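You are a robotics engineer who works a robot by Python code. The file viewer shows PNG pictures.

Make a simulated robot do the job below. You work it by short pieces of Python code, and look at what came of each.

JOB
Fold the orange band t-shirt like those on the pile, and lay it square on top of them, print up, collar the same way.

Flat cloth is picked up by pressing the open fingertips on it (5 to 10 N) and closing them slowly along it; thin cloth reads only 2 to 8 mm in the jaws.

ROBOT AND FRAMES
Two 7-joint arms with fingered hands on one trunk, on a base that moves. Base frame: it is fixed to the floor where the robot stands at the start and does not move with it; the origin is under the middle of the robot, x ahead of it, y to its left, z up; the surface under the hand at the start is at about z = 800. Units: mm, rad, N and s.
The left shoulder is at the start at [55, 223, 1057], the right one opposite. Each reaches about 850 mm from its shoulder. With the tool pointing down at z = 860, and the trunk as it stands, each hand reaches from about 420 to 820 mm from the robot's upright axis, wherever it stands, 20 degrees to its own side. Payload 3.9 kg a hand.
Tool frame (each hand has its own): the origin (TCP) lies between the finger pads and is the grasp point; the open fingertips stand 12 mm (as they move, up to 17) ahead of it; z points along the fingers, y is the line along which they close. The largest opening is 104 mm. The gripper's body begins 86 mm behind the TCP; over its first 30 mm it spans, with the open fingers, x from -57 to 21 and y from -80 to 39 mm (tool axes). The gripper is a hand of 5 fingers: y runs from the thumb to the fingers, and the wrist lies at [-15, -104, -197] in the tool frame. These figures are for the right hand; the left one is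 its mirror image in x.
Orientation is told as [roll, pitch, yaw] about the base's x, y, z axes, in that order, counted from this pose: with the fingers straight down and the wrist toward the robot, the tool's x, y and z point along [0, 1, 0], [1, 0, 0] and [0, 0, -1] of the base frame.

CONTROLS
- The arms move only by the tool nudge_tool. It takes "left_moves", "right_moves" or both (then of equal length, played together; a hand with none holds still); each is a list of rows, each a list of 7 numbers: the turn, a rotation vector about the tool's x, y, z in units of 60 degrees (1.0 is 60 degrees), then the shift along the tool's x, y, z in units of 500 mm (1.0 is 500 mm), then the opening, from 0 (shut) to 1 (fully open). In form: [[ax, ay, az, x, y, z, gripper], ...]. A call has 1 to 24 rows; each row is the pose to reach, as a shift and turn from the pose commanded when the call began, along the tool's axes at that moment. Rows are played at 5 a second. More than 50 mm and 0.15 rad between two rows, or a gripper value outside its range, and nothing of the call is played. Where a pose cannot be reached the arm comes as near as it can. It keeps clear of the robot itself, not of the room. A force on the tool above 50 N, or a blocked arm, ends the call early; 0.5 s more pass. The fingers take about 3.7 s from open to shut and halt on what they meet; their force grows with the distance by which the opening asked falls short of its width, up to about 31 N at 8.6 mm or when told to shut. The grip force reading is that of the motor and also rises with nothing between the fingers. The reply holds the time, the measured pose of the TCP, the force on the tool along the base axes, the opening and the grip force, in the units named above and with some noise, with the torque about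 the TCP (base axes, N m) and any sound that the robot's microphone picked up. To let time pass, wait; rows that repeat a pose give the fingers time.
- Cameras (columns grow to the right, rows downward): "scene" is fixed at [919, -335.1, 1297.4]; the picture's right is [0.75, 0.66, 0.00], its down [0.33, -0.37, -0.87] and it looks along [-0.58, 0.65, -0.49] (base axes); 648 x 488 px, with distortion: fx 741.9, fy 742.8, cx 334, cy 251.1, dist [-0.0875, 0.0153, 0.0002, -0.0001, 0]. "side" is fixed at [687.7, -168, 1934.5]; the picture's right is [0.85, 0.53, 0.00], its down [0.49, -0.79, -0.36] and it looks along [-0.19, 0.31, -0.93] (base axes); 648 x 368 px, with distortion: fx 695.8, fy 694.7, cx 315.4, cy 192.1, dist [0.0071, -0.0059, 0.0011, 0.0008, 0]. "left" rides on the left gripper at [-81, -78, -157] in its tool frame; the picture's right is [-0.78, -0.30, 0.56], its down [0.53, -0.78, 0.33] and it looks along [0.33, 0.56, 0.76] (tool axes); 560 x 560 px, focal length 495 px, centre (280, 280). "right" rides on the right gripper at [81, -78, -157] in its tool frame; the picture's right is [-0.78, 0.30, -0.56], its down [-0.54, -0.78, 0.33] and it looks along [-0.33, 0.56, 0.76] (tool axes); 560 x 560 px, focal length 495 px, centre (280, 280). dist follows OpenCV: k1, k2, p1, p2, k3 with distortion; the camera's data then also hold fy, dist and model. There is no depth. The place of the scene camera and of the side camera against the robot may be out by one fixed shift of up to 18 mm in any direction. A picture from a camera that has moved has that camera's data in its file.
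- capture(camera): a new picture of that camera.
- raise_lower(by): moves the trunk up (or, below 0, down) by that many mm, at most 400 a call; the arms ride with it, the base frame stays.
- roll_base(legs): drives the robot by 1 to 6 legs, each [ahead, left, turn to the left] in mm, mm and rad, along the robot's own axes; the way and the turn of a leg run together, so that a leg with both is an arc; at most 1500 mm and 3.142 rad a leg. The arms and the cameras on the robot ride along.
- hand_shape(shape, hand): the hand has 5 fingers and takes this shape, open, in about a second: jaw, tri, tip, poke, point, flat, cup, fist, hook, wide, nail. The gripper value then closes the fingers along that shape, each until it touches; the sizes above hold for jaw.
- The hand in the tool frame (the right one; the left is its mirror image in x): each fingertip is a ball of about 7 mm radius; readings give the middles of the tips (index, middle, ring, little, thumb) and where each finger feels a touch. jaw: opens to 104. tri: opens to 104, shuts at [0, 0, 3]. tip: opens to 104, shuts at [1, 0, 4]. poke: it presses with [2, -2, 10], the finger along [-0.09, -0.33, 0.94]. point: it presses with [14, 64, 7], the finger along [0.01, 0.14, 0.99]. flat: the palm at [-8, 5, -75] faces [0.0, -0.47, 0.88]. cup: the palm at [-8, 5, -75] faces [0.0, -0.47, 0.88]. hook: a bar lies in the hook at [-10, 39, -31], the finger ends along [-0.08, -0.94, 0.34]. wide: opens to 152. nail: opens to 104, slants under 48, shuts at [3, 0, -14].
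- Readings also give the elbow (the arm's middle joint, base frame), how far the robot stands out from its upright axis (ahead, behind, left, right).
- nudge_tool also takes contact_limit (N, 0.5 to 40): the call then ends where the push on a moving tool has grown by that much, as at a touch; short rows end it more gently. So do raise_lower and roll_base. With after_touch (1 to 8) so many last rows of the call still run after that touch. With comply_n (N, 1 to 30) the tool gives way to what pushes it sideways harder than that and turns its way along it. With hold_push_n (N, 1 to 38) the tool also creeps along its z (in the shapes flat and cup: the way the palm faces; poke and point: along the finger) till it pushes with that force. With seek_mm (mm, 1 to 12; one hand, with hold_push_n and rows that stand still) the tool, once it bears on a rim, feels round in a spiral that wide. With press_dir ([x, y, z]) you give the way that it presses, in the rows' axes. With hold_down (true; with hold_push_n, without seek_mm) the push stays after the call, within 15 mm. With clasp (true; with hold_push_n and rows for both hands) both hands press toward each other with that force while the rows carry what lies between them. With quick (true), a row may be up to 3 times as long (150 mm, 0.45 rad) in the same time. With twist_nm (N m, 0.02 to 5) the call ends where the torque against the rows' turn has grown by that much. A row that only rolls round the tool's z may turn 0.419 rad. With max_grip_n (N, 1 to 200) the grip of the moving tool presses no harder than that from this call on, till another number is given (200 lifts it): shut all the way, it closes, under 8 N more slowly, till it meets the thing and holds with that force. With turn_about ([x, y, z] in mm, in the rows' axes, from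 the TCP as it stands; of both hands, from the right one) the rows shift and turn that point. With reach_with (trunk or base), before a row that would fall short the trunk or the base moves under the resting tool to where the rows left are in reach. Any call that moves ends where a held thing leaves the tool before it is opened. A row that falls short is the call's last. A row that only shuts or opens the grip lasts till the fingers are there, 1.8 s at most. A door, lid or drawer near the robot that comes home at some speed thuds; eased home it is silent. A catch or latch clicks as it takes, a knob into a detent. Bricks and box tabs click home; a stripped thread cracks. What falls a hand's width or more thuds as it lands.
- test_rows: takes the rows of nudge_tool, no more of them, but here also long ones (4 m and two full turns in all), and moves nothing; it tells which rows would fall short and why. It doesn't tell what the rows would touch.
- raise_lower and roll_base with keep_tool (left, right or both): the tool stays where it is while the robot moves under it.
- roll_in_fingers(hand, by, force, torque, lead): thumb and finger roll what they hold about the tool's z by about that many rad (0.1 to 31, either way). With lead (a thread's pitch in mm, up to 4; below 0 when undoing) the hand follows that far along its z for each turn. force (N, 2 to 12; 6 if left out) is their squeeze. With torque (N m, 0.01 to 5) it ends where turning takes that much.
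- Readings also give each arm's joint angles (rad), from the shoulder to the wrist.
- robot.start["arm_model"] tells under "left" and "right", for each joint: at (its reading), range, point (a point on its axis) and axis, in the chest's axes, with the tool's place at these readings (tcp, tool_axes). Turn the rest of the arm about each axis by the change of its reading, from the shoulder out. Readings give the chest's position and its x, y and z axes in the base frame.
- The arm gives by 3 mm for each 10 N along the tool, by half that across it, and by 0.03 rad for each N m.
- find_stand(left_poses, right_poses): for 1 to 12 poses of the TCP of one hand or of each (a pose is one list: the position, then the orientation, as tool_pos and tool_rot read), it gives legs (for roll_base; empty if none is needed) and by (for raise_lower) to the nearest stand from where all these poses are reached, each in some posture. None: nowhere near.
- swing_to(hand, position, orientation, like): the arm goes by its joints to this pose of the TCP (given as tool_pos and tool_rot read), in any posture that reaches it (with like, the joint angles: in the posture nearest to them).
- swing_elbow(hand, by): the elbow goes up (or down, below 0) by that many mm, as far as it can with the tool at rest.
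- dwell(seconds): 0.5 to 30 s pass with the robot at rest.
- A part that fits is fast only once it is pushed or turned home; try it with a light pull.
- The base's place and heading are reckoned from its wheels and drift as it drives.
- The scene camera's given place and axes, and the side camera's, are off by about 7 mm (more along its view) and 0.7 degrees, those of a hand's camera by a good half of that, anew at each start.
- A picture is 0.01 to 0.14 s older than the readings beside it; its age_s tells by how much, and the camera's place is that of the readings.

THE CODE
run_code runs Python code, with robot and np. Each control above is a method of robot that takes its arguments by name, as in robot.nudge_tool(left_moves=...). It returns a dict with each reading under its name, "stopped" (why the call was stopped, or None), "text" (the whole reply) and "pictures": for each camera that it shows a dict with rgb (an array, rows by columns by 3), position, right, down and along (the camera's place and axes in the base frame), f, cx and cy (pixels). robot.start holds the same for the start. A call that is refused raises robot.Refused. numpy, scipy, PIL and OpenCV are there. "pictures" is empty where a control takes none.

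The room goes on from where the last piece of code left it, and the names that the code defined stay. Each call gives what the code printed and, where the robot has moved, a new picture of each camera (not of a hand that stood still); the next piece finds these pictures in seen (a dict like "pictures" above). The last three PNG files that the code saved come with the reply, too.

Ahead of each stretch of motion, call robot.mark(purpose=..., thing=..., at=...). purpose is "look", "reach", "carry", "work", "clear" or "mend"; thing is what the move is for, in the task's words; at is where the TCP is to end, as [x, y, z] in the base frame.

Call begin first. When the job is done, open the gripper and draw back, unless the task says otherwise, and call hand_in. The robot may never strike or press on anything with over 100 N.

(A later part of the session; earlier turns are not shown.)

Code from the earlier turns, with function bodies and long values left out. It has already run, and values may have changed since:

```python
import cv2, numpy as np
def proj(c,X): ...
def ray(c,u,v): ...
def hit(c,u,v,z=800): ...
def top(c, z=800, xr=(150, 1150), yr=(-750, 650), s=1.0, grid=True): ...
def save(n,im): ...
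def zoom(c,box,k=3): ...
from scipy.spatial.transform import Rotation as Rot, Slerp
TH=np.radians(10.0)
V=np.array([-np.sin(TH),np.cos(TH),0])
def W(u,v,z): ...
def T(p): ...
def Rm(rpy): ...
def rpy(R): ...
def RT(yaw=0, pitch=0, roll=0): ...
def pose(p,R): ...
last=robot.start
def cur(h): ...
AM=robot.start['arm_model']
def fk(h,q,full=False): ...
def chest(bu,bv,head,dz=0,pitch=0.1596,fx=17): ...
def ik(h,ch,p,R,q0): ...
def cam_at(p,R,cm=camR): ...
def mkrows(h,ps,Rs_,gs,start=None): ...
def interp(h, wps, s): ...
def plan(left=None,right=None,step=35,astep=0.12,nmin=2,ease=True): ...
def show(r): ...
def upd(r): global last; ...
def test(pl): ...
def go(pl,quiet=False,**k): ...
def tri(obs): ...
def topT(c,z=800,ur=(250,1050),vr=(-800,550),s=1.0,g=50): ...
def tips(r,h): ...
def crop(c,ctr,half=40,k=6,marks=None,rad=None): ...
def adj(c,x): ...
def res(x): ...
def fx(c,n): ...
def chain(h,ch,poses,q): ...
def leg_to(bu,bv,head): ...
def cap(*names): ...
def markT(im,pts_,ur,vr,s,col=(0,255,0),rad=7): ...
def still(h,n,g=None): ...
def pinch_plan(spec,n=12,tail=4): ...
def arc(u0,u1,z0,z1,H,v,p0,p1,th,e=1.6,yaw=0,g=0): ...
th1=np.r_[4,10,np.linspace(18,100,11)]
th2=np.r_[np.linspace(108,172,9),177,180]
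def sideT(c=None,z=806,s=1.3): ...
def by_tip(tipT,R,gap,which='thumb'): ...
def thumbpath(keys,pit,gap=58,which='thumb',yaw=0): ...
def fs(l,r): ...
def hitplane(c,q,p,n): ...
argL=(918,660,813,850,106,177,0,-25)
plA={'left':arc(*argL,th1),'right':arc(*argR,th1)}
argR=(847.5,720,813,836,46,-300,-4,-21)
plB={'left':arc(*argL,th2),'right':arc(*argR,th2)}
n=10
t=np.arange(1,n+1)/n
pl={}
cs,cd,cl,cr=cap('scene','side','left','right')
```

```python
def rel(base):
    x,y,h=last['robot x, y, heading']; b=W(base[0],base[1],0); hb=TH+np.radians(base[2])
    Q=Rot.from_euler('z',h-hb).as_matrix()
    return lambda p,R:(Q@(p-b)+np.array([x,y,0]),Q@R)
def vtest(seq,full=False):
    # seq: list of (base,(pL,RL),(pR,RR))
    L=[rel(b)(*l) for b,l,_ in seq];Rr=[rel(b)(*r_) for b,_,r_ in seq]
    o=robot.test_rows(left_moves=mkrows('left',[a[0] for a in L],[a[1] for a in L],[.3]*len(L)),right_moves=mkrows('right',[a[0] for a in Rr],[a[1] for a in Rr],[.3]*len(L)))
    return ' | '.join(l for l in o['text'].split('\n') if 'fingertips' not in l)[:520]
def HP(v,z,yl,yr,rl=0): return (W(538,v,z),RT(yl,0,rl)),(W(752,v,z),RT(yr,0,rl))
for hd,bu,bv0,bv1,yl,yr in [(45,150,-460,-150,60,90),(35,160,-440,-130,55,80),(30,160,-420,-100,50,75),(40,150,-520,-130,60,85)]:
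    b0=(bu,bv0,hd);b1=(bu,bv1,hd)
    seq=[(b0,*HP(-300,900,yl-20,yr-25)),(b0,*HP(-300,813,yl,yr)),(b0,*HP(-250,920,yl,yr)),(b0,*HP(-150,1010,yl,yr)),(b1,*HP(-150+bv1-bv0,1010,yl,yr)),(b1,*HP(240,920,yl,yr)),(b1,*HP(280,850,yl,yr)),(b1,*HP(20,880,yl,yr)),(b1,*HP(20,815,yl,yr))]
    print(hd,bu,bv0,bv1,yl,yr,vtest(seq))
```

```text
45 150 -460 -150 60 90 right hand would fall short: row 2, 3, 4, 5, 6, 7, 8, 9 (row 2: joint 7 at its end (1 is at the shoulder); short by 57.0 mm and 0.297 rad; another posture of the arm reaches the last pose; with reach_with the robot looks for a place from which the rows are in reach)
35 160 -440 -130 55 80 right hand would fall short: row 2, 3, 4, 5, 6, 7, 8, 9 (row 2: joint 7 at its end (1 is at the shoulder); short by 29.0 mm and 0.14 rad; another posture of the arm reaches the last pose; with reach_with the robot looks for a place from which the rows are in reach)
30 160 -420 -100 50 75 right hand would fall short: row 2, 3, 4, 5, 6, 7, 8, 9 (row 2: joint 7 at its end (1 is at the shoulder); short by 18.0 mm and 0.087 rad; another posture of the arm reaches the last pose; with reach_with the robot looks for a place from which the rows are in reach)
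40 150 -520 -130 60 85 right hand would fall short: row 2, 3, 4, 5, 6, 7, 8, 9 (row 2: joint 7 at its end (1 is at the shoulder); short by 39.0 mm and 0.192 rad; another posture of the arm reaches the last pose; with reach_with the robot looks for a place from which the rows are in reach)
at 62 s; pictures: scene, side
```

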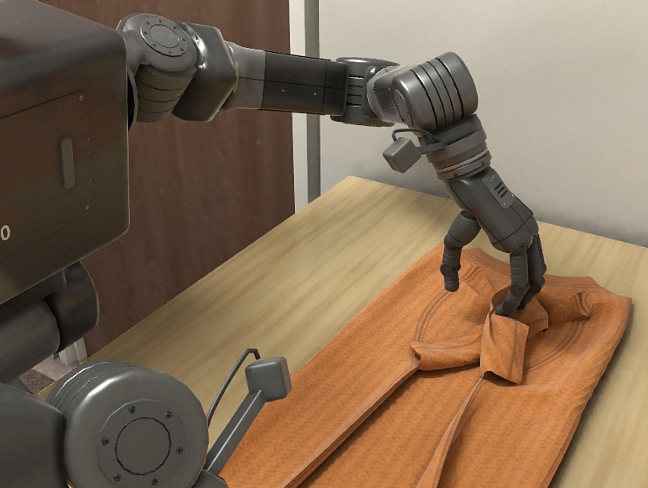

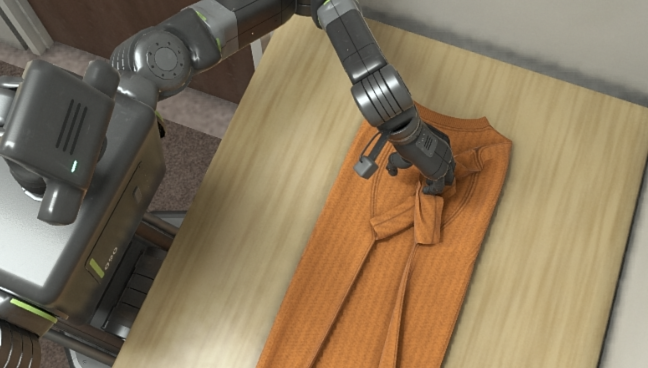

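```python
def segd(a,b,c,d):
    s=np.linspace(0,1,9)[:,None];A=a+(b-a)*s;B=c+(d-c)*s
    return np.min(np.linalg.norm(A[:,None]-B[None],axis=-1))
def caps(h,pts,p,R):
    sx=1 if h=='right' else -1
    cam=p+R@np.array([81*sx,-78,-157.]);palm=p+R@np.array([-17*sx,-10,-90.])
    return [(pts[1],pts[3],58),(pts[3],pts[5],52),(pts[5],palm,50),(palm,p+R@np.array([-12*sx,0,-15.]),35),(cam,cam,28)]
def evalseq(seq,qL,qR,verbose=False):
    worst=dict(err=0,marg=9,clr=999,wall=999)
    for b,l,r_ in seq:
        ch=chest(*b[:3],dz=b[3] if len(b)>3 else 0)
        qL,e1,a1,pL=ik('left',ch,*l,qL);qR,e2,a2,pR=ik('right',ch,*r_,qR)
        m=[np.minimum(q-np.array(AM[h]['range'])[:,0],np.array(AM[h]['range'])[:,1]-q) for h,q in (('left',qL),('right',qR))]
        clr=min(segd(a,b_,c,d)-r1-r2 for a,b_,r1 in caps('left',pL,*l) for c,d,r2 in caps('right',pR,*r_))
        wall=min(525-max(T(x)[1] for x in pL)-70,min(T(x)[1] for x in pR)+948-70)
        err=max(e1+300*a1,e2+300*a2)
        if verbose: print(b,T(l[0]).round(),'err %.0f'%err,'mL %.2f(j%d) mR %.2f(j%d)'%(m[0].min(),m[0].argmin()+1,m[1].min(),m[1].argmin()+1),'clr %.0f wall %.0f'%(clr,wall),T(pL[3]).round(),T(pR[3]).round())
        worst=dict(err=max(worst['err'],round(err)),marg=min(worst['marg'],round(min(m[0].min(),m[1].min()),2)),clr=min(worst['clr'],round(clr)),wall=min(worst['wall'],round(wall)))
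    return worst,qL,qR
qL=np.array(last['left_joint angles']);qR=np.array(last['right_joint angles']);qRf=qR+np.array([0,0,0,0,np.pi,-2*qR[5],np.pi])
print(qRf,fk('right',qR)[0],fk('right',qRf)[0])
for hd,bu,bv0,bv1,yl,yr in [(45,150,-460,-150,60,90),(35,150,-440,-130,60,90),(25,130,-420,-80,50,90),(15,110,-360,-60,45,90),(0,80,-300,-30,45,90),(35,150,-480,-170,60,90),(45,150,-520,-190,60,90)]:
    b0=(bu,bv0,hd);b1=(bu,bv1,hd)
    seq=[(b0,*HP(-300,900,yl-20,yr-25)),(b0,*HP(-300,813,yl,yr)),(b0,*HP(-250,920,yl,yr)),(b0,*HP(-150,1010,yl,yr)),(b1,*HP(-150+bv1-bv0,1010,yl,yr)),(b1,*HP(240,920,yl,yr)),(b1,*HP(280,850,yl,yr)),(b1,*HP(20,880,yl,yr)),(b1,*HP(20,815,yl,yr))]
    print(hd,bu,bv0,bv1,yl,yr,evalseq(seq,qL,qRf,verbose=(hd==35 and bv0==-440))[0])
```

```text
[ 2.019       0.805      -2.012       1.904       1.19159265 -1.073
  1.23359265] [ 543.81947901 -191.21220222 -152.98229366] [ 543.89394703 -191.37403828 -153.10906366]
45 150 -460 -150 60 90 {'err': 0, 'marg': np.float64(0.04), 'clr': 50, 'wall': 127}
(150, -440, 35) [ 538. -300.  900.] err 0 mL 0.04(j6) mR 0.74(j3) clr 71 wall 188 [ 357.  -71. 1050.] [ 632. -690. 1108.]
(150, -440, 35) [ 538. -300.  813.] err 0 mL 0.04(j6) mR 0.86(j3) clr 50 wall 201 [ 368.  -99. 1023.] [ 640. -677. 1052.]
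(150, -440, 35) [ 538. -250.  920.] err 0 mL 0.04(j6) mR 0.91(j3) clr 50 wall 246 [ 345.  -58. 1110.] [ 647. -632. 1097.]
(150, -440, 35) [ 538. -150. 1010.] err 0 mL 0.05(j6) mR 0.82(j6) clr 50 wall 287 [ 287.   -0. 1152.] [ 632. -518. 1140.]
(150, -130, 35) [ 538.  160. 1010.] err 0 mL 0.05(j6) mR 0.82(j6) clr 50 wall 145 [ 287.  310. 1152.] [ 632. -208. 1140.]
(150, -130, 35) [538. 240. 920.] err 0 mL 0.24(j6) mR 0.56(j2) clr 50 wall 98 [ 246.  357. 1100.] [ 608. -121. 1093.]
(150, -130, 35) [538. 280. 850.] err 6 mL 0.39(j6) mR 0.09(j4) clr 50 wall 83 [ 226.  372. 1064.] [ 552.  -46. 1052.]
(150, -130, 35) [538.  20. 880.] err 163 mL 0.04(j6) mR 0.04(j4) clr -8 wall 235 [ 365.  220. 1085.] [ 620. -140. 1070.]
(150, -130, 35) [538.  20. 815.] err 162 mL 0.12(j6) mR 0.04(j4) clr 8 wall 236 [ 367.  219. 1050.] [ 620. -142. 1030.]
35 150 -440 -130 60 90 {'err': 163, 'marg': np.float64(0.04), 'clr': -8, 'wall': 83}
25 130 -420 -80 50 90 {'err': 122, 'marg': np.float64(0.04), 'clr': -19, 'wall': 26}
15 110 -360 -60 45 90 {'err': 77, 'marg': np.float64(0.04), 'clr': -17, 'wall': 0}
0 80 -300 -30 45 90 {'err': 161, 'marg': np.float64(0.04), 'clr': -25, 'wall': -20}
35 150 -480 -170 60 90 {'err': 144, 'marg': np.float64(0.04), 'clr': 3, 'wall': 113}
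45 150 -520 -190 60 90 {'err': 174, 'marg': np.float64(0.04), 'clr': 4, 'wall': 162}
at 62 s; pictures: none, as the robot has not moved
```

```python
def rodr(a,t):
    K=np.array([[0,-a[2],a[1]],[a[2],0,-a[0]],[-a[1],a[0],0]]);return np.eye(3)+np.sin(t)*K+(1-np.cos(t))*K@K
MD={h:dict(ax=np.array(AM[h]['axis'])/np.linalg.norm(AM[h]['axis'],axis=1)[:,None],pt=np.array(AM[h]['point']),at=np.array(AM[h]['at']),tcp=np.array(AM[h]['tcp']),R=Rot.from_matrix(np.array(AM[h]['tool_axes']).T).as_matrix(),rg=np.array(AM[h]['range'])) for h in AM}
def fkj(h,q):
    m=MD[h];R=np.eye(3);t=np.zeros(3);pts=[];axs=[]
    for i in range(7):
        pts.append(R@m['pt'][i]+t);axs.append(R@m['ax'][i])
        Ri=rodr(m['ax'][i],q[i]-m['at'][i]);t=R@(m['pt'][i]-Ri@m['pt'][i])+t;R=R@Ri
    p=R@m['tcp']+t;pts=np.array(pts);axs=np.array(axs)
    return p,R@m['R'],pts,np.vstack([np.cross(axs,p-pts).T,300*axs.T])
def ik(h,ch,p,R,q0,it=80):
    c,Rc=ch;pl_=Rc.T@(p-c);Rl=Rc.T@R;rg=MD[h]['rg'];lo=rg[:,0]+0.04;hi=rg[:,1]-0.04;lo[3]=0.3
    q=np.clip(np.array(q0,float),lo,hi);mid=(lo+hi)/2;half=(hi-lo)/2
    for k in range(it):
        a,b,pts,J=fkj(h,q);e=np.r_[pl_-a,300*Rot.from_matrix(Rl@b.T).as_rotvec()]
        n_=np.linalg.norm(e);e=e*min(1,60/(n_+1e-9))
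        w=np.ones(7);pref=-0.06*((q-mid)/half)**5
        for _ in range(2):
            Jw=J*w;Ji=Jw.T@np.linalg.inv(Jw@Jw.T+25*np.eye(6))
            dq=w*(Ji@e+(np.eye(7)-Ji@Jw)@pref*(k<it-8))
            w=np.where(((q>=hi)&(dq>0))|((q<=lo)&(dq<0)),0,w)
        q=np.clip(q+dq,lo,hi)
    a,b,pts,J=fkj(h,q)
    return q,np.linalg.norm(pl_-a),Rot.from_matrix(Rl@b.T).magnitude(),pts@Rc.T+c
for hd,bu,bv0,bv1,yl,yr in [(45,160,-470,-120,50,90),(45,160,-470,-120,60,90),(35,160,-430,-100,45,90),(35,160,-430,-100,55,90),(25,140,-400,-70,45,85)]:
    b0=(bu,bv0,hd);b1=(bu,bv1,hd)
    seq=[(b0,*HP(-300,900,yl-20,yr-25)),(b0,*HP(-300,813,yl,yr)),(b0,*HP(-250,920,yl,yr)),(b0,*HP(-170,1000,yl,yr)),(b1,*HP(-170+bv1-bv0,1000,yl,yr)),(b1,*HP(240,920,yl,yr)),(b1,*HP(280,850,yl,yr)),(b1,*HP(20,880,yl,yr)),(b1,*HP(20,815,yl,yr))]
    print(hd,bu,bv0,bv1,yl,yr,evalseq(seq,qL,qRf,verbose=(hd==35 and yl==45 or hd==45 and yl==50))[0])
```

```text
(160, -470, 45) [ 538. -300.  900.] err 0 mL 0.35(j2) mR 0.66(j4) clr 71 wall 180 [ 295.  -75. 1123.] [ 667. -698. 1070.]
(160, -470, 45) [ 538. -300.  813.] err 0 mL 0.20(j2) mR 0.84(j4) clr 70 wall 188 [ 325. -109. 1084.] [ 667. -690. 1022.]
(160, -470, 45) [ 538. -250.  920.] err 0 mL 0.36(j2) mR 0.81(j6) clr 70 wall 242 [ 280.  -84. 1181.] [ 682. -636. 1043.]
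(160, -470, 45) [ 538. -170. 1000.] err 0 mL 0.47(j6) mR 0.67(j6) clr 70 wall 289 [ 225.  -49. 1212.] [ 681. -541. 1081.]
(160, -120, 45) [ 538.  180. 1000.] err 0 mL 0.48(j6) mR 0.66(j6) clr 70 wall 154 [ 225.  301. 1213.] [ 681. -191. 1080.]
(160, -120, 45) [538. 240. 920.] err 0 mL 0.54(j6) mR 0.79(j6) clr 70 wall 112 [ 212.  343. 1146.] [ 670. -142. 1042.]
(160, -120, 45) [538. 280. 850.] err 0 mL 0.58(j6) mR 0.80(j2) clr 70 wall 92 [ 200.  363. 1079.] [ 651. -102. 1008.]
(160, -120, 45) [538.  20. 880.] err 0 mL 0.13(j2) mR 0.78(j4) clr 70 wall 245 [ 325.  210. 1156.] [ 659. -361. 1017.]
(160, -120, 45) [538.  20. 815.] err 0 mL 0.12(j2) mR 0.79(j4) clr 70 wall 240 [ 337.  215. 1091.] [ 654. -365.  997.]
45 160 -470 -120 50 90 {'err': 0, 'marg': np.float64(0.12), 'clr': 70, 'wall': 92}
45 160 -470 -120 60 90 {'err': 0, 'marg': np.float64(0.06), 'clr': 50, 'wall': 103}
(160, -430, 35) [ 538. -300.  900.] err 0 mL 0.42(j2) mR 0.74(j4) clr 71 wall 186 [ 345.  -45. 1140.] [ 642. -692. 1072.]
(160, -430, 35) [ 538. -300.  813.] err 0 mL 0.27(j2) mR 0.92(j4) clr 79 wall 197 [ 375.  -85. 1100.] [ 643. -681. 1009.]
(160, -430, 35) [ 538. -250.  920.] err 0 mL 0.44(j6) mR 0.79(j6) clr 79 wall 252 [ 325.  -50. 1196.] [ 658. -626. 1040.]
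(160, -430, 35) [ 538. -170. 1000.] err 0 mL 0.44(j6) mR 0.66(j6) clr 79 wall 297 [ 2.610e+02 -1.000e+00  1.224e+03] [ 657. -533. 1084.]
(160, -100, 35) [ 538.  160. 1000.] err 0 mL 0.44(j6) mR 0.65(j6) clr 79 wall 126 [ 261.  329. 1224.] [ 657. -203. 1082.]
(160, -100, 35) [538. 240. 920.] err 0 mL 0.50(j6) mR 0.69(j2) clr 79 wall 69 [ 237.  386. 1149.] [ 638. -130. 1047.]
(160, -100, 35) [538. 280. 850.] err 0 mL 0.54(j6) mR 0.53(j2) clr 79 wall 46 [ 221.  409. 1080.] [ 613.  -84. 1017.]
(160, -100, 35) [538.  20. 880.] err 0 mL 0.25(j2) mR 0.78(j6) clr 79 wall 223 [ 364.  232. 1168.] [ 642. -350. 1004.]
(160, -100, 35) [538.  20. 815.] err 0 mL 0.23(j2) mR 0.90(j6) clr 79 wall 220 [ 379.  235. 1106.] [ 634. -355.  977.]
35 160 -430 -100 45 90 {'err': 0, 'marg': np.float64(0.23), 'clr': 71, 'wall': 46}
35 160 -430 -100 55 90 {'err': 0, 'marg': np.float64(0.18), 'clr': 60, 'wall': 57}
25 140 -400 -70 45 85 {'err': 7, 'marg': np.float64(0.23), 'clr': 66, 'wall': 13}
at 62 s; pictures: none, as the robot has not moved
```

```python
n=14;t=np.arange(1,n+1)/n
pl={'left':thumbpath([(660,178,843),(648,178,838),(628,178,831),(606,178,826),(586,178,826),(580,178,850)],(8,13),47,'fingers'),
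    'right':thumbpath([(729,-300,824),(726,-300,817),(708,-300,817),(690,-300,817),(673,-300,819),(668,-300,845)],(8,10),39,'fingers')}
test(pl)
robot.mark(purpose='work',thing='orange band t-shirt, smooth the folded-in far side',at=[float(a) for a in pl['left'][0][-1]])
r=go(pl)
cs,cd,cl,cr=cap('scene','side','left','right')
save('z1.png',sideT(cd))
save('z2.png',zoom(cs,(350,220,648,488),4))
```

```text
14 rows: every row is in reach
left fingertips at the last pose, as now bent (base frame): [[541.0, 270.0, 848.0], [538.0, 287.0, 848.0], [537.0, 304.0, 852.0], [538.0, 319.0, 863.0], [480.0, 265.0, 863.0]]
right fingertips at the last pose, as now bent (base frame): [[709.0, -174.0, 844.0], [712.0, -190.0, 844.0], [716.0, -206.0, 848.0], [722.0, -221.0, 860.0], [658.0, -189.0, 854.0]]
t 65.7 stopped None
left uvz [550.8 177.7 859.5] rot [ 0.1 12.5  9.9] F [0.6, 0.0, 0.4] gap 46.4 ff 0.0 elbow [ 311.  426. 1005.] q [1.021, 1.306, -0.723, 2.365, 1.21, -1.555, 0.937]
right uvz [ 641.8 -300.   853.4] rot [-0.3 10.  10. ] F [0.3, -0.3, 0.0] gap 38.9 ff 0.1 elbow [ 437. -577. 1133.] q [2.119, 0.89, -2.012, 2.115, -1.897, 1.178, -1.84]
base [188.4, -79.8, 0.182] chest [205.0, -76.1, 1064.6] [-182.0, 210.0]
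at 66 s; pictures: scene, right, left, side, z1.png, z2.png
```

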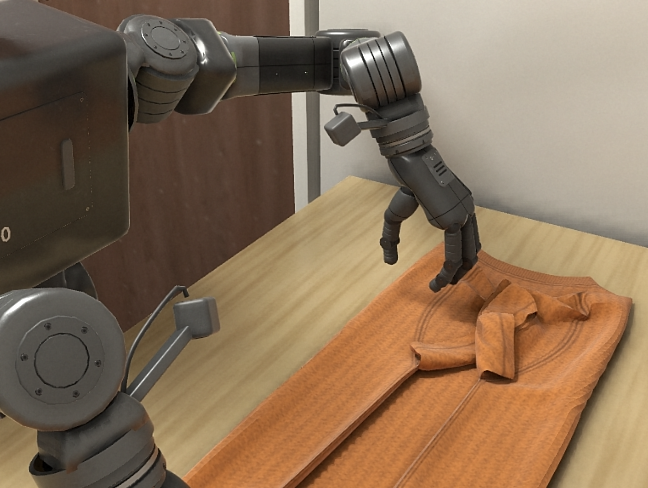

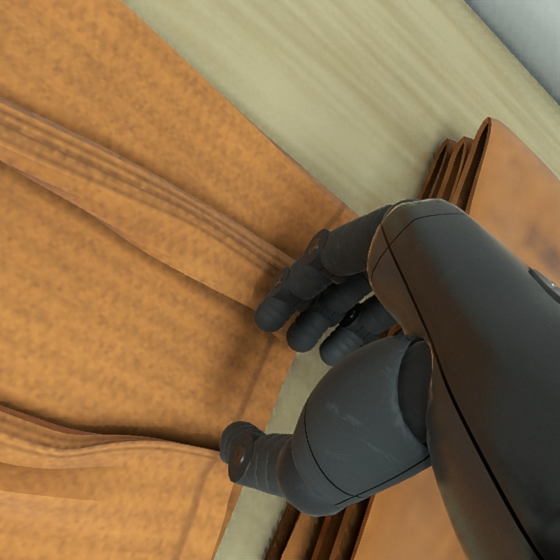

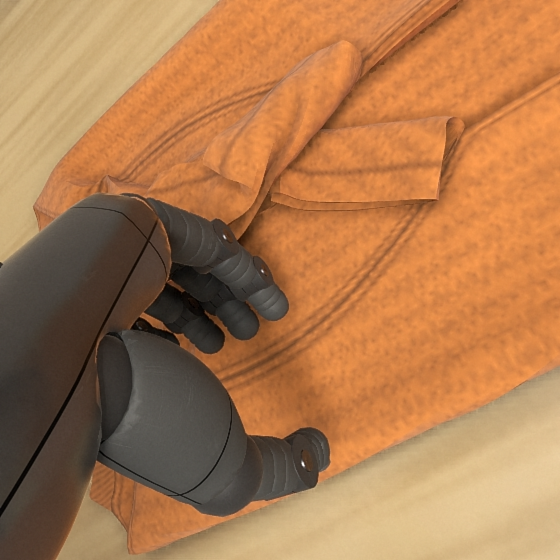

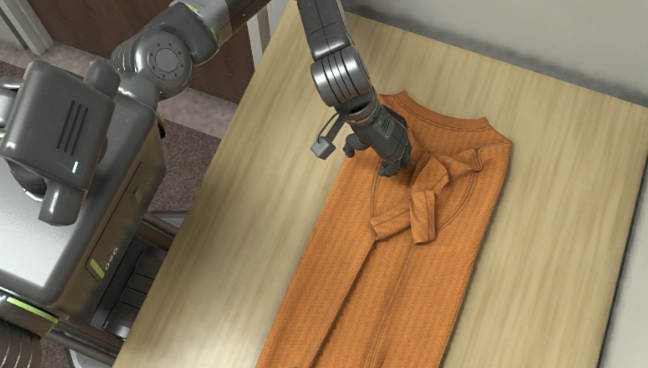

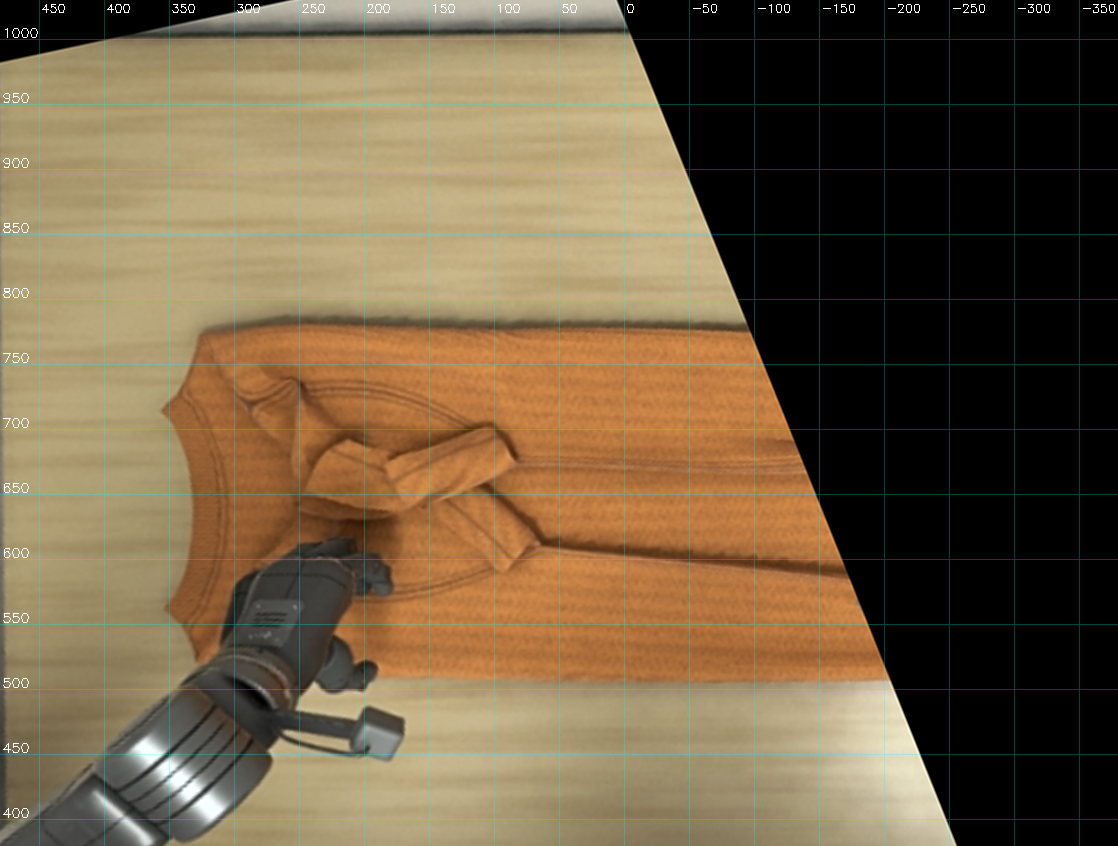

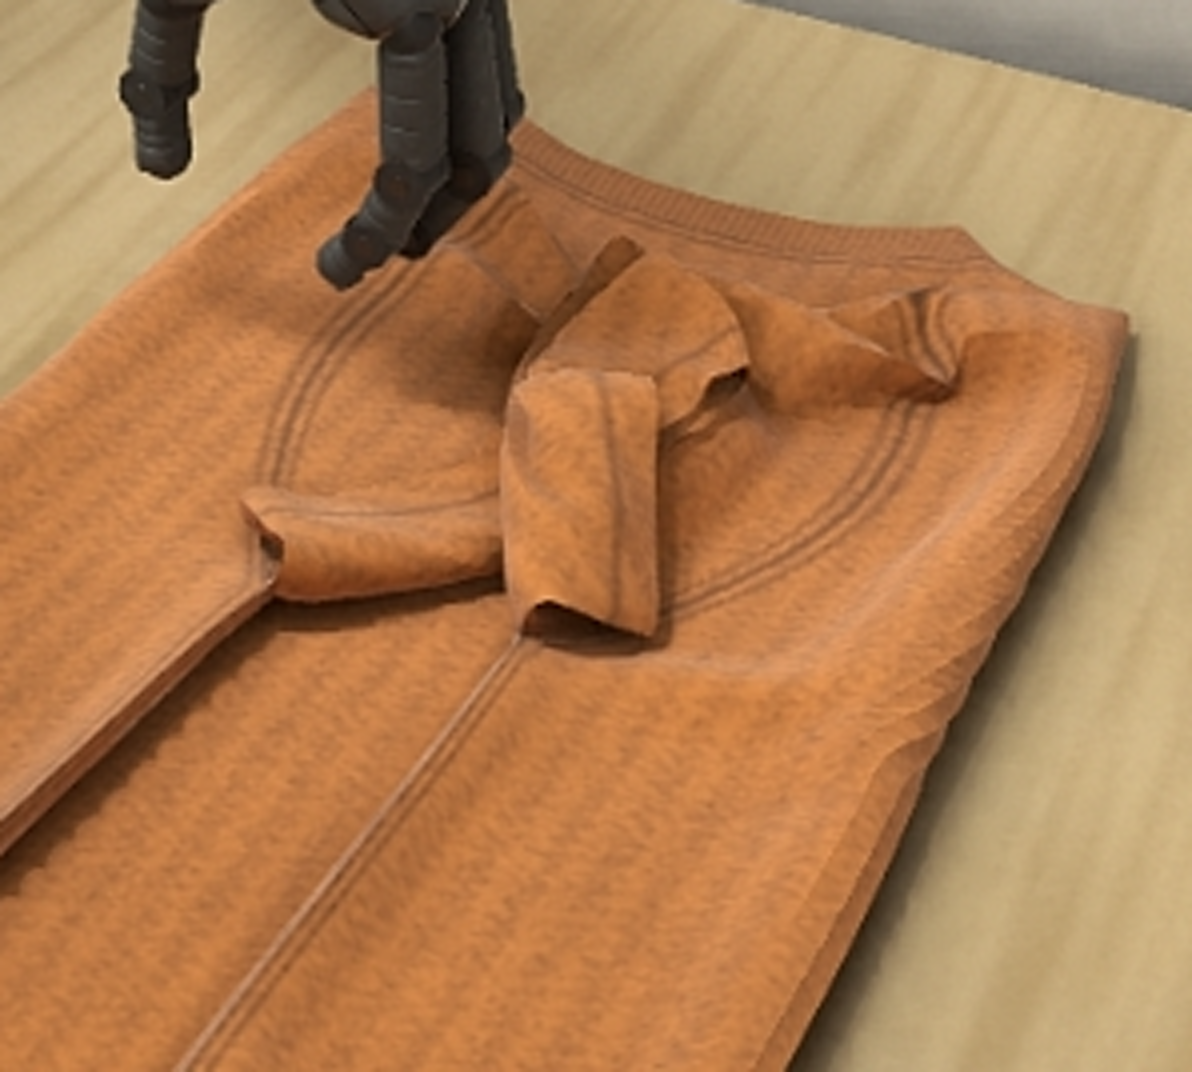

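```python
SD=fx(cd,'side');SC=fx(cs,'scene')
def sr(col,row,z=806,s=1.3): return proj(SD,W(1030-row/s,480-col/s,z))[0]
for n_,a,b in [('cuff kink',(655,378),(385,455)),('tip',(748,370),(347,438)),('ridge',(620,238),(297,512)),('B far',(657,637),(492,424)),('armpit far',(522,637),(517,463)),('B near',(243,490),(508,571)),('shoulder pleat',(955,385),(298,378)),('kink2',(520,378),(400,507)),('corner',(1128,315),(201,335)),('collar',(960,228),(161,410))]:
    print(n_,tri([(SC,(350+a[0]/4-.4,220+a[1]/4-.4)),(SD,sr(*b))]))
save('z1.png',zoom(cl,(0,0,560,400),2.4))
```

```text
cuff kink (array([677.2, 166.8, 844. ]), [2.0, 2.0])
tip (array([691.9, 201.5, 831.3]), [0.3, 0.3])
ridge (array([638.4, 236.5, 838.7]), [2.0, 2.0])
B far (array([703.5,  98.8, 813.8]), [0.0, 0.0])
armpit far (array([674.1,  79.5, 815.1]), [0.5, 0.5])
B near (array([593. ,  82.3, 828.2]), [1.1, 1.1])
shoulder pleat (array([739.4, 245.9, 816.8]), [1.0, 1.0])
kink2 (array([640.1, 160.3, 834.6]), [0.2, 0.2])
corner (array([773.3, 324.8, 807.7]), [1.1, 1.1])
collar (array([715.1, 358.2, 802.7]), [0.3, 0.3])
at 66 s; pictures: z1.png
```

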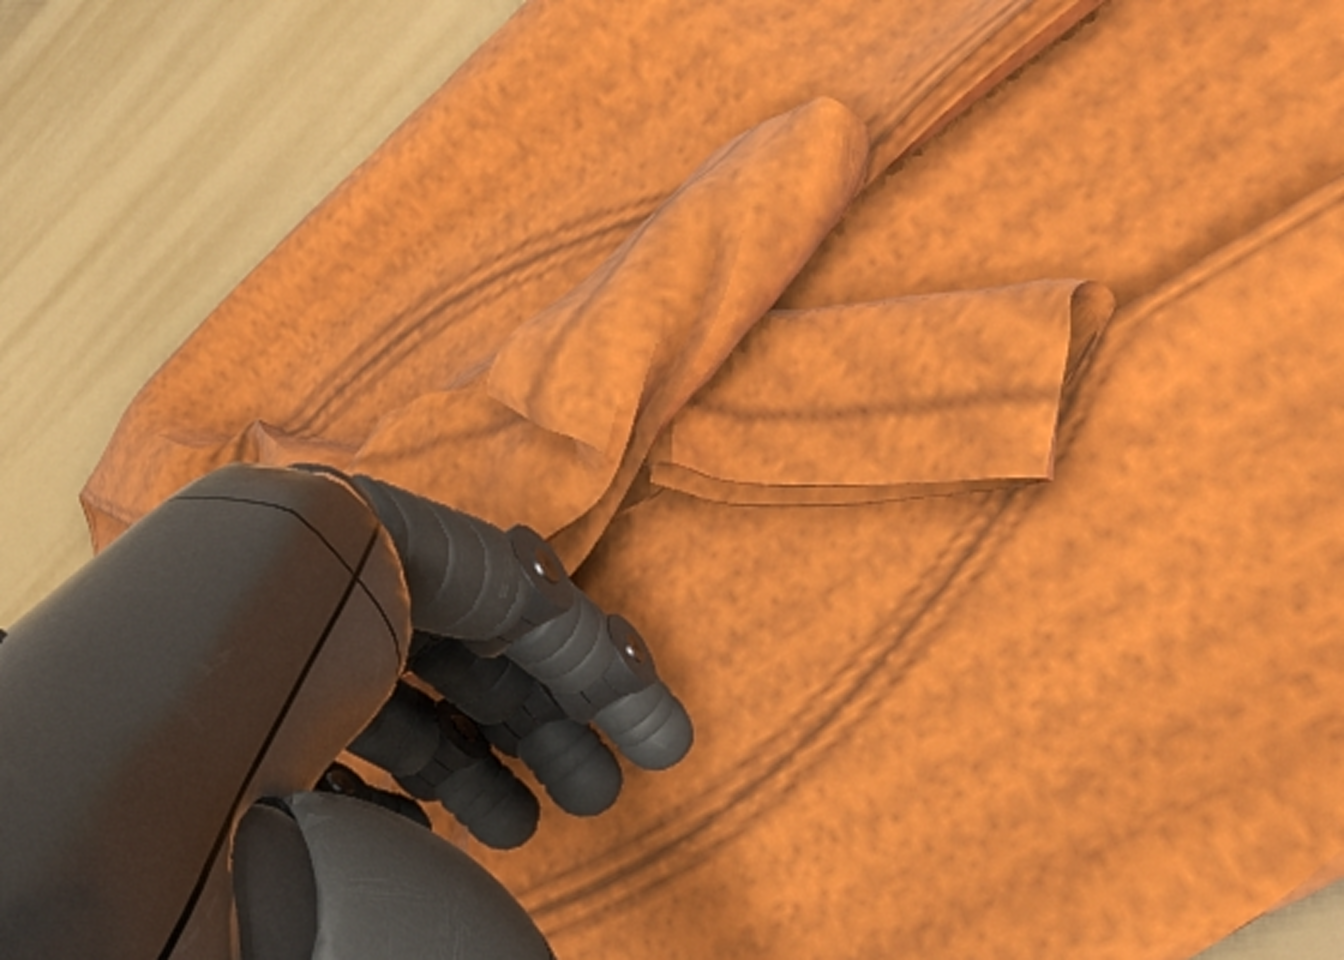

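```python
def tipw(u,v,z,pit,gap,which='fingers',yaw=0):
    R=RT(yaw,pit);return (by_tip((u,v,z),R,gap,which),R,gap/104)
robot.mark(purpose='work',thing='orange band t-shirt, lay the far sleeve out flat',at=[float(a) for a in tipw(560,170,850,22,66)[0]])
pl=plan(left=[tipw(620,172,868,14,56),tipw(700,168,866,18,66),tipw(716,167,846,20,66),tipw(714,167,826,20,66)],step=20)
test(pl);r=go(pl,quiet=True)
cs,cl=cap('scene','left');save('z1.png',zoom(cs,(400,220,648,440),4))
pl=plan(left=[tipw(692,167,829,20,66),tipw(668,168,836,21,66),tipw(642,170,840,22,66),tipw(615,172,836,22,66),tipw(590,174,829,22,66),tipw(565,176,827,22,66),tipw(556,176,855,22,66)],step=13,ease=False)
test(pl);print(r['left_ft_force'],T(r['left_tool_pos']))
```

```text
10 rows: every row is in reach
left fingertips at the last pose, as now bent (base frame): [[665.0, 281.0, 827.0], [663.0, 298.0, 827.0], [662.0, 315.0, 830.0], [665.0, 331.0, 841.0], [608.0, 277.0, 849.0]]
15 rows: every row is in reach
left fingertips at the last pose, as now bent (base frame): [[517.0, 264.0, 854.0], [514.0, 281.0, 854.0], [512.0, 298.0, 858.0], [517.0, 313.0, 868.0], [442.0, 257.0, 885.0]]
[0.0, -0.2, 1.1] [677.97120608 167.41494474 841.5       ]
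at 68 s; pictures: scene, left, side, z1.png
```

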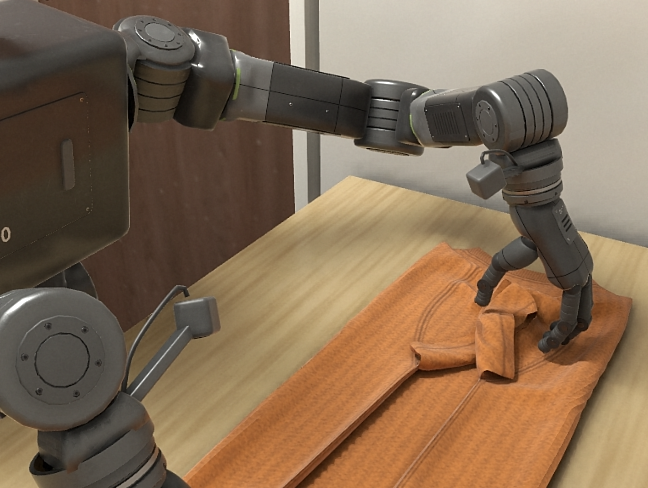

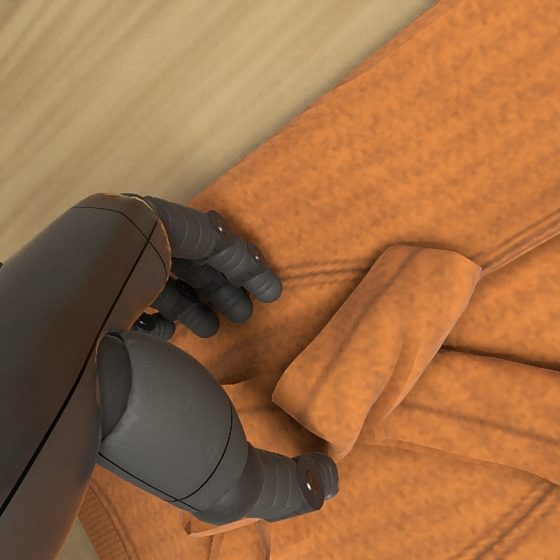

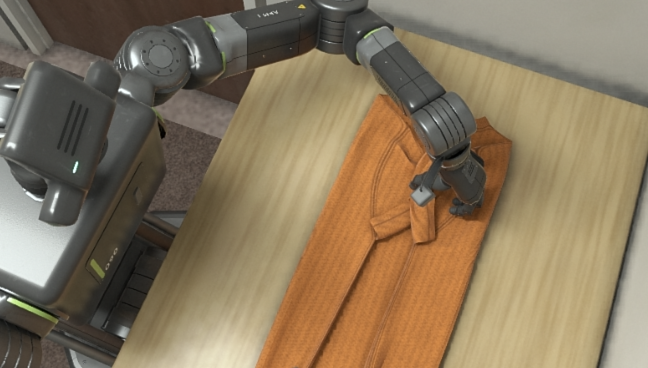

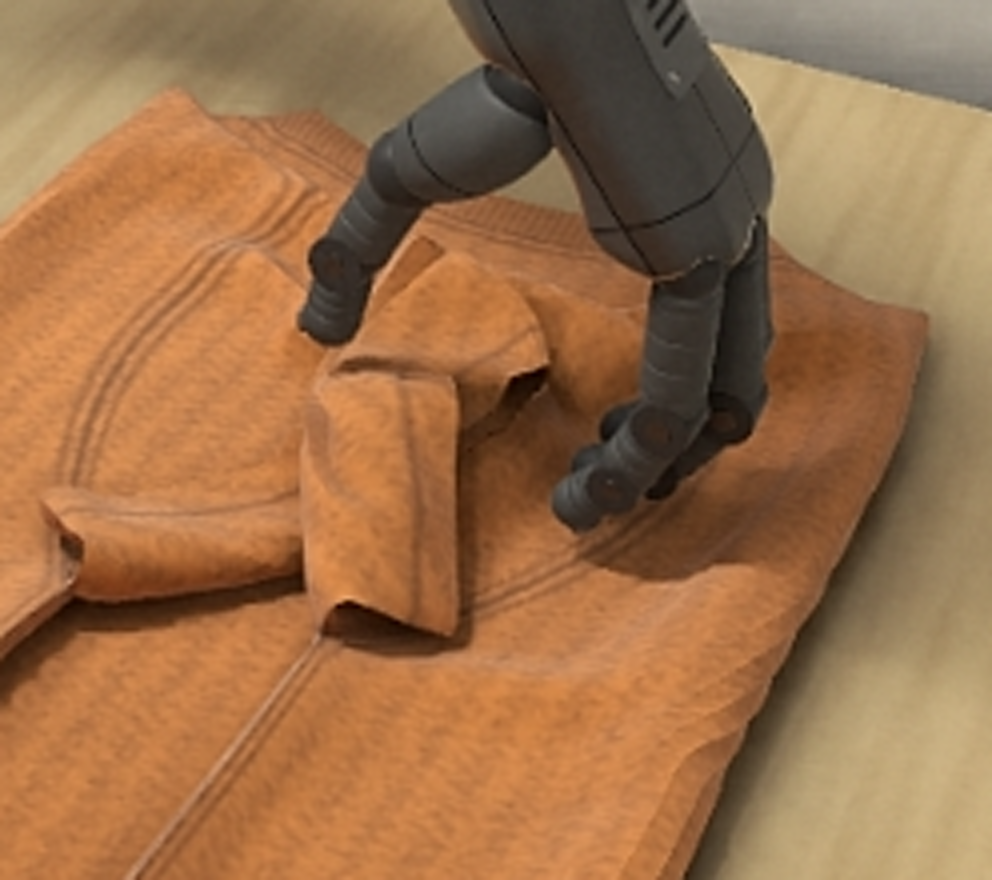

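```python
pl=plan(left=[tipw(695,168,824,20,66),tipw(672,170,829,21,66),tipw(648,172,840,22,66),tipw(618,174,839,22,66),tipw(590,176,830,22,66),tipw(562,178,827,22,66),tipw(553,178,858,22,66)],step=13,ease=False)
test(pl);r=go(pl)
cs,cd,cl=cap('scene','side','left')
save('z1.png',sideT(cd));save('z2.png',zoom(cs,(350,220,648,488),4))
```

```text
15 rows: every row is in reach
left fingertips at the last pose, as now bent (base frame): [[513.0, 265.0, 857.0], [510.0, 282.0, 857.0], [509.0, 299.0, 861.0], [514.0, 314.0, 871.0], [439.0, 258.0, 888.0]]
t 71.6 stopped None
left uvz [516.2 177.9 875.7] rot [-0.3 21.9 10.1] F [-0.1, 0.2, 1.1] gap 65.5 ff 0.0 elbow [ 316.  424. 1007.] q [1.072, 1.288, -0.682, 2.351, 1.405, -1.714, 0.944]
right uvz [ 642.4 -299.9  853. ] rot [-0.3 10.  10. ] F [0.5, 0.2, -0.1] gap 38.9 ff 0.0 elbow [ 437. -576. 1133.] q [2.115, 0.888, -2.012, 2.112, -1.899, 1.176, -1.84]
base [188.4, -79.8, 0.182] chest [204.8, -76.1, 1065.1] [-182.0, 210.0]
at 72 s; pictures: scene, left, side, z1.png, z2.png
```

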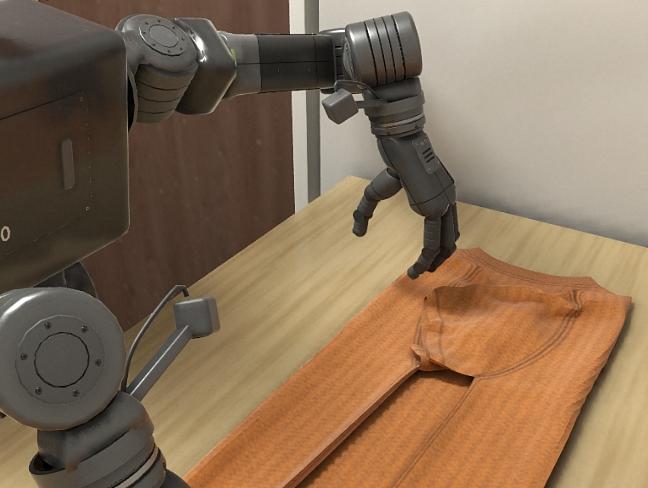

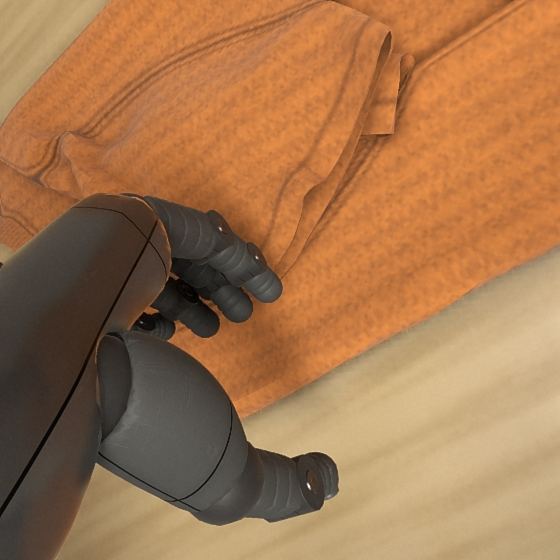

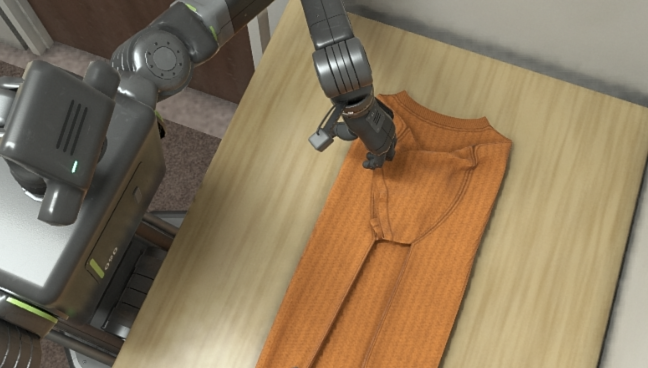

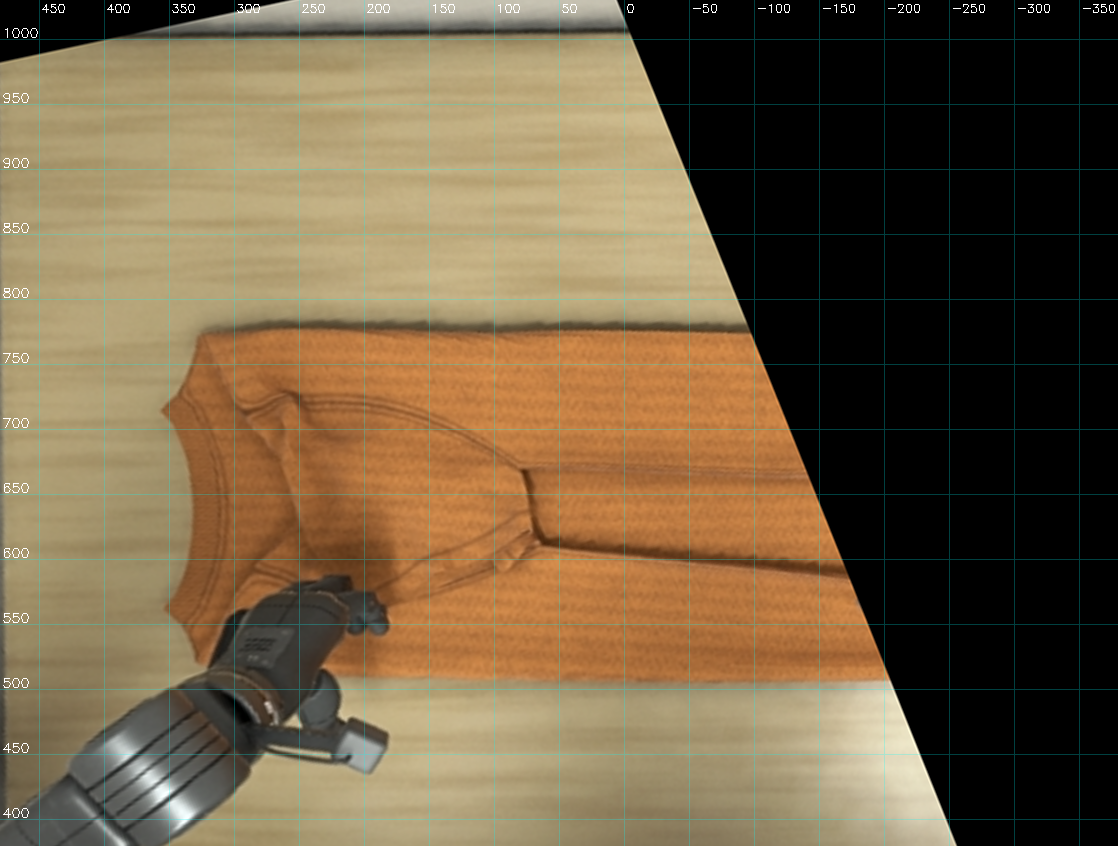

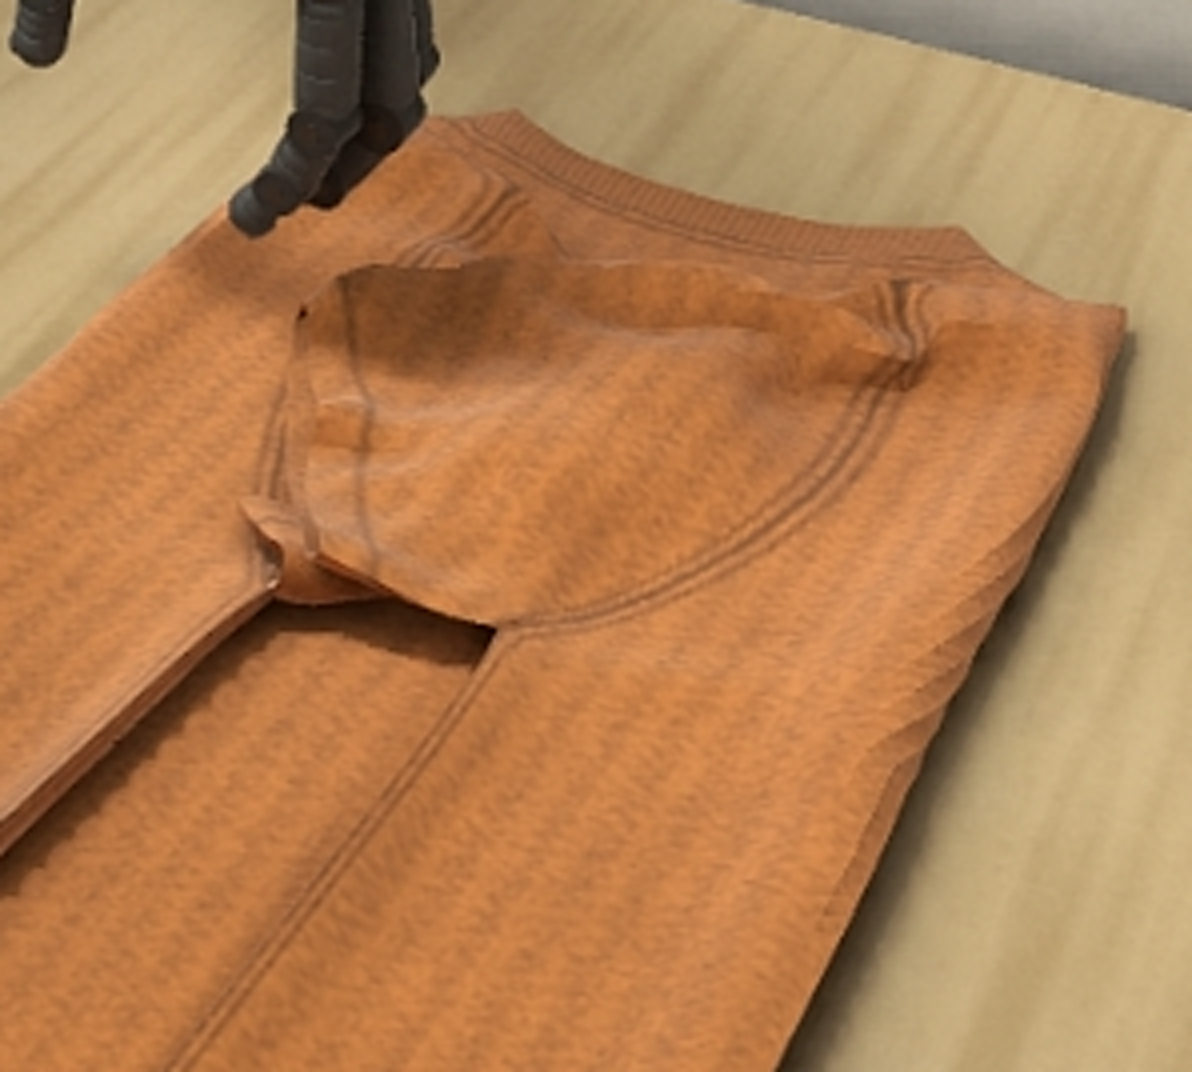

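```python
SC=fx(cap('scene')[0],'scene')
for vv in (-40,0,30): print('waist',vv,[T(hitplane(fx(seen['scene'],'scene'),q,W(0,vv,0),V)).round() for q in [(85,265),(99,300),(92,330),(128,232)]])
qL=np.array(last['left_joint angles']);qR=np.array(last['right_joint angles']);qRf=qR+np.array([0,0,0,0,np.pi,-2*qR[5],np.pi])
hd,bu,bv0,bv1,yl,yr=40,145,-460,-125,50,90
b0=(bu,bv0,hd);b1=(bu,bv1,hd)
seq=[(b0,*HP(-300,900,yl,yr)),(b0,*HP(-300,813,yl,yr)),(b0,*HP(-250,920,yl,yr)),(b0,*HP(-170,1000,yl,yr)),(b1,*HP(-170+bv1-bv0,1000,yl,yr)),(b1,*HP(240,920,yl,yr)),(b1,*HP(280,850,yl,yr)),(b1,*HP(20,880,yl,yr)),(b1,*HP(20,815,yl,yr))]
print(evalseq(seq,qL,qRf,True)[0])
# left arm alone, by the robot's own test
L=[rel(b)(*l) for b,l,_ in seq]
print(robot.test_rows(left_moves=mkrows('left',[a[0] for a in L],[a[1] for a in L],[.3]*len(L)))['text'][:300])
ch=chest(*b0)
qs=ik('right',chest(172,-111,0.4),W(690,-300,950),RT(15,5),qR)[0]
qe=ik('right',ch,W(752,-300,930),RT(90),qRf)[0];print(qs.round(2),qe.round(2))
for a in np.linspace(0,1,11):
    p,R,pts,_=fkj('right',qs+(qe-qs)*a);p=ch[1]@p+ch[0];R=ch[1]@R
    print(round(a,1),T(p).round(),'cam',T(p+R@np.array([81,-78,-157.])).round(),'z',T(R[:,2]).round(2))
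```

```text
waist -40 [array([253., -41., 879.]), array([265., -40., 837.]), array([243., -40., 787.]), array([331., -40., 942.])]
waist 0 [array([200.,   0., 843.]), array([214.,  -0., 797.]), array([189.,   0., 743.]), array([285.,  -1., 911.])]
waist 30 [array([161.,  30., 816.]), array([175.,  30., 767.]), array([148.,  30., 710.]), array([251.,  30., 888.])]
(145, -460, 40) [ 538. -300.  900.] err 0 mL 0.25(j2) mR 0.92(j6) clr 70 wall 197 [ 318. -112. 1169.] [ 648. -681. 1062.]
(145, -460, 40) [ 538. -300.  813.] err 0 mL 0.23(j2) mR 0.96(j4) clr 70 wall 196 [ 336. -107. 1094.] [ 644. -682. 1010.]
(145, -460, 40) [ 538. -250.  920.] err 0 mL 0.39(j2) mR 0.78(j6) clr 70 wall 252 [ 291.  -78. 1184.] [ 657. -626. 1040.]
(145, -460, 40) [ 538. -170. 1000.] err 0 mL 0.45(j6) mR 0.65(j6) clr 70 wall 283 [ 235.  -38. 1215.] [ 652. -531. 1084.]
(145, -125, 40) [ 538.  165. 1000.] err 0 mL 0.45(j6) mR 0.65(j6) clr 70 wall 158 [ 235.  297. 1215.] [ 652. -195. 1083.]
(145, -125, 40) [538. 240. 920.] err 0 mL 0.52(j6) mR 0.73(j2) clr 70 wall 108 [ 216.  347. 1144.] [ 630. -126. 1048.]
(145, -125, 40) [538. 280. 850.] err 0 mL 0.57(j6) mR 0.52(j4) clr 70 wall 87 [ 203.  368. 1078.] [ 601.  -76. 1022.]
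(145, -125, 40) [538.  20. 880.] err 0 mL 0.21(j2) mR 0.78(j6) clr 70 wall 244 [ 329.  211. 1156.] [ 642. -351. 1004.]
(145, -125, 40) [538.  20. 815.] err 0 mL 0.19(j2) mR 0.91(j6) clr 70 wall 239 [ 341.  216. 1095.] [ 635. -355.  979.]
{'err': 0, 'marg': np.float64(0.19), 'clr': 70, 'wall': 87}
every row is in reach
left fingertips at the last pose, as now bent (base frame): [[640.0, -139.0, 809.0], [634.0, -123.0, 809.0], [628.0, -108.0, 813.0], [626.0, -93.0, 825.0], [561.0, -162.0, 810.0]]
[ 2.02  0.93 -1.63  1.92 -1.72  1.26 -2.35] [ 1.79  1.01 -1.45  1.54  1.82 -1.15 -0.37]
0.0 [ 665. -275.  950.] cam [ 564. -283. 1115.] z [-0.07 -0.06 -1.  ]
0.1 [ 596. -230.  978.] cam [ 581. -273. 1166.] z [-0.52  0.2  -0.83]
0.2 [ 560. -191. 1046.] cam [ 629. -274. 1206.] z [-0.8   0.44 -0.41]
0.3 [ 575. -165. 1128.] cam [ 695. -285. 1219.] z [-0.77  0.63  0.12]
0.4 [ 638. -154. 1192.] cam [ 758. -305. 1195.] z [-0.43  0.71  0.56]
0.5 [ 729. -162. 1214.] cam [ 797. -329. 1145.] z [0.11 0.69 0.72]
0.6 [ 816. -184. 1184.] cam [ 801. -350. 1087.] z [0.62 0.57 0.54]
0.7 [ 870. -213. 1115.] cam [ 772. -364. 1044.] z [0.91 0.41 0.09]
0.8 [ 874. -245. 1030.] cam [ 729. -372. 1031.] z [ 0.86  0.24 -0.44]
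0.9 [ 829. -274.  961.] cam [ 690. -375. 1048.] z [ 0.51  0.11 -0.85]
1.0 [ 752. -300.  930.] cam [ 671. -378. 1087.] z [ 0. -0. -1.]
at 72 s; pictures: scene, side
```

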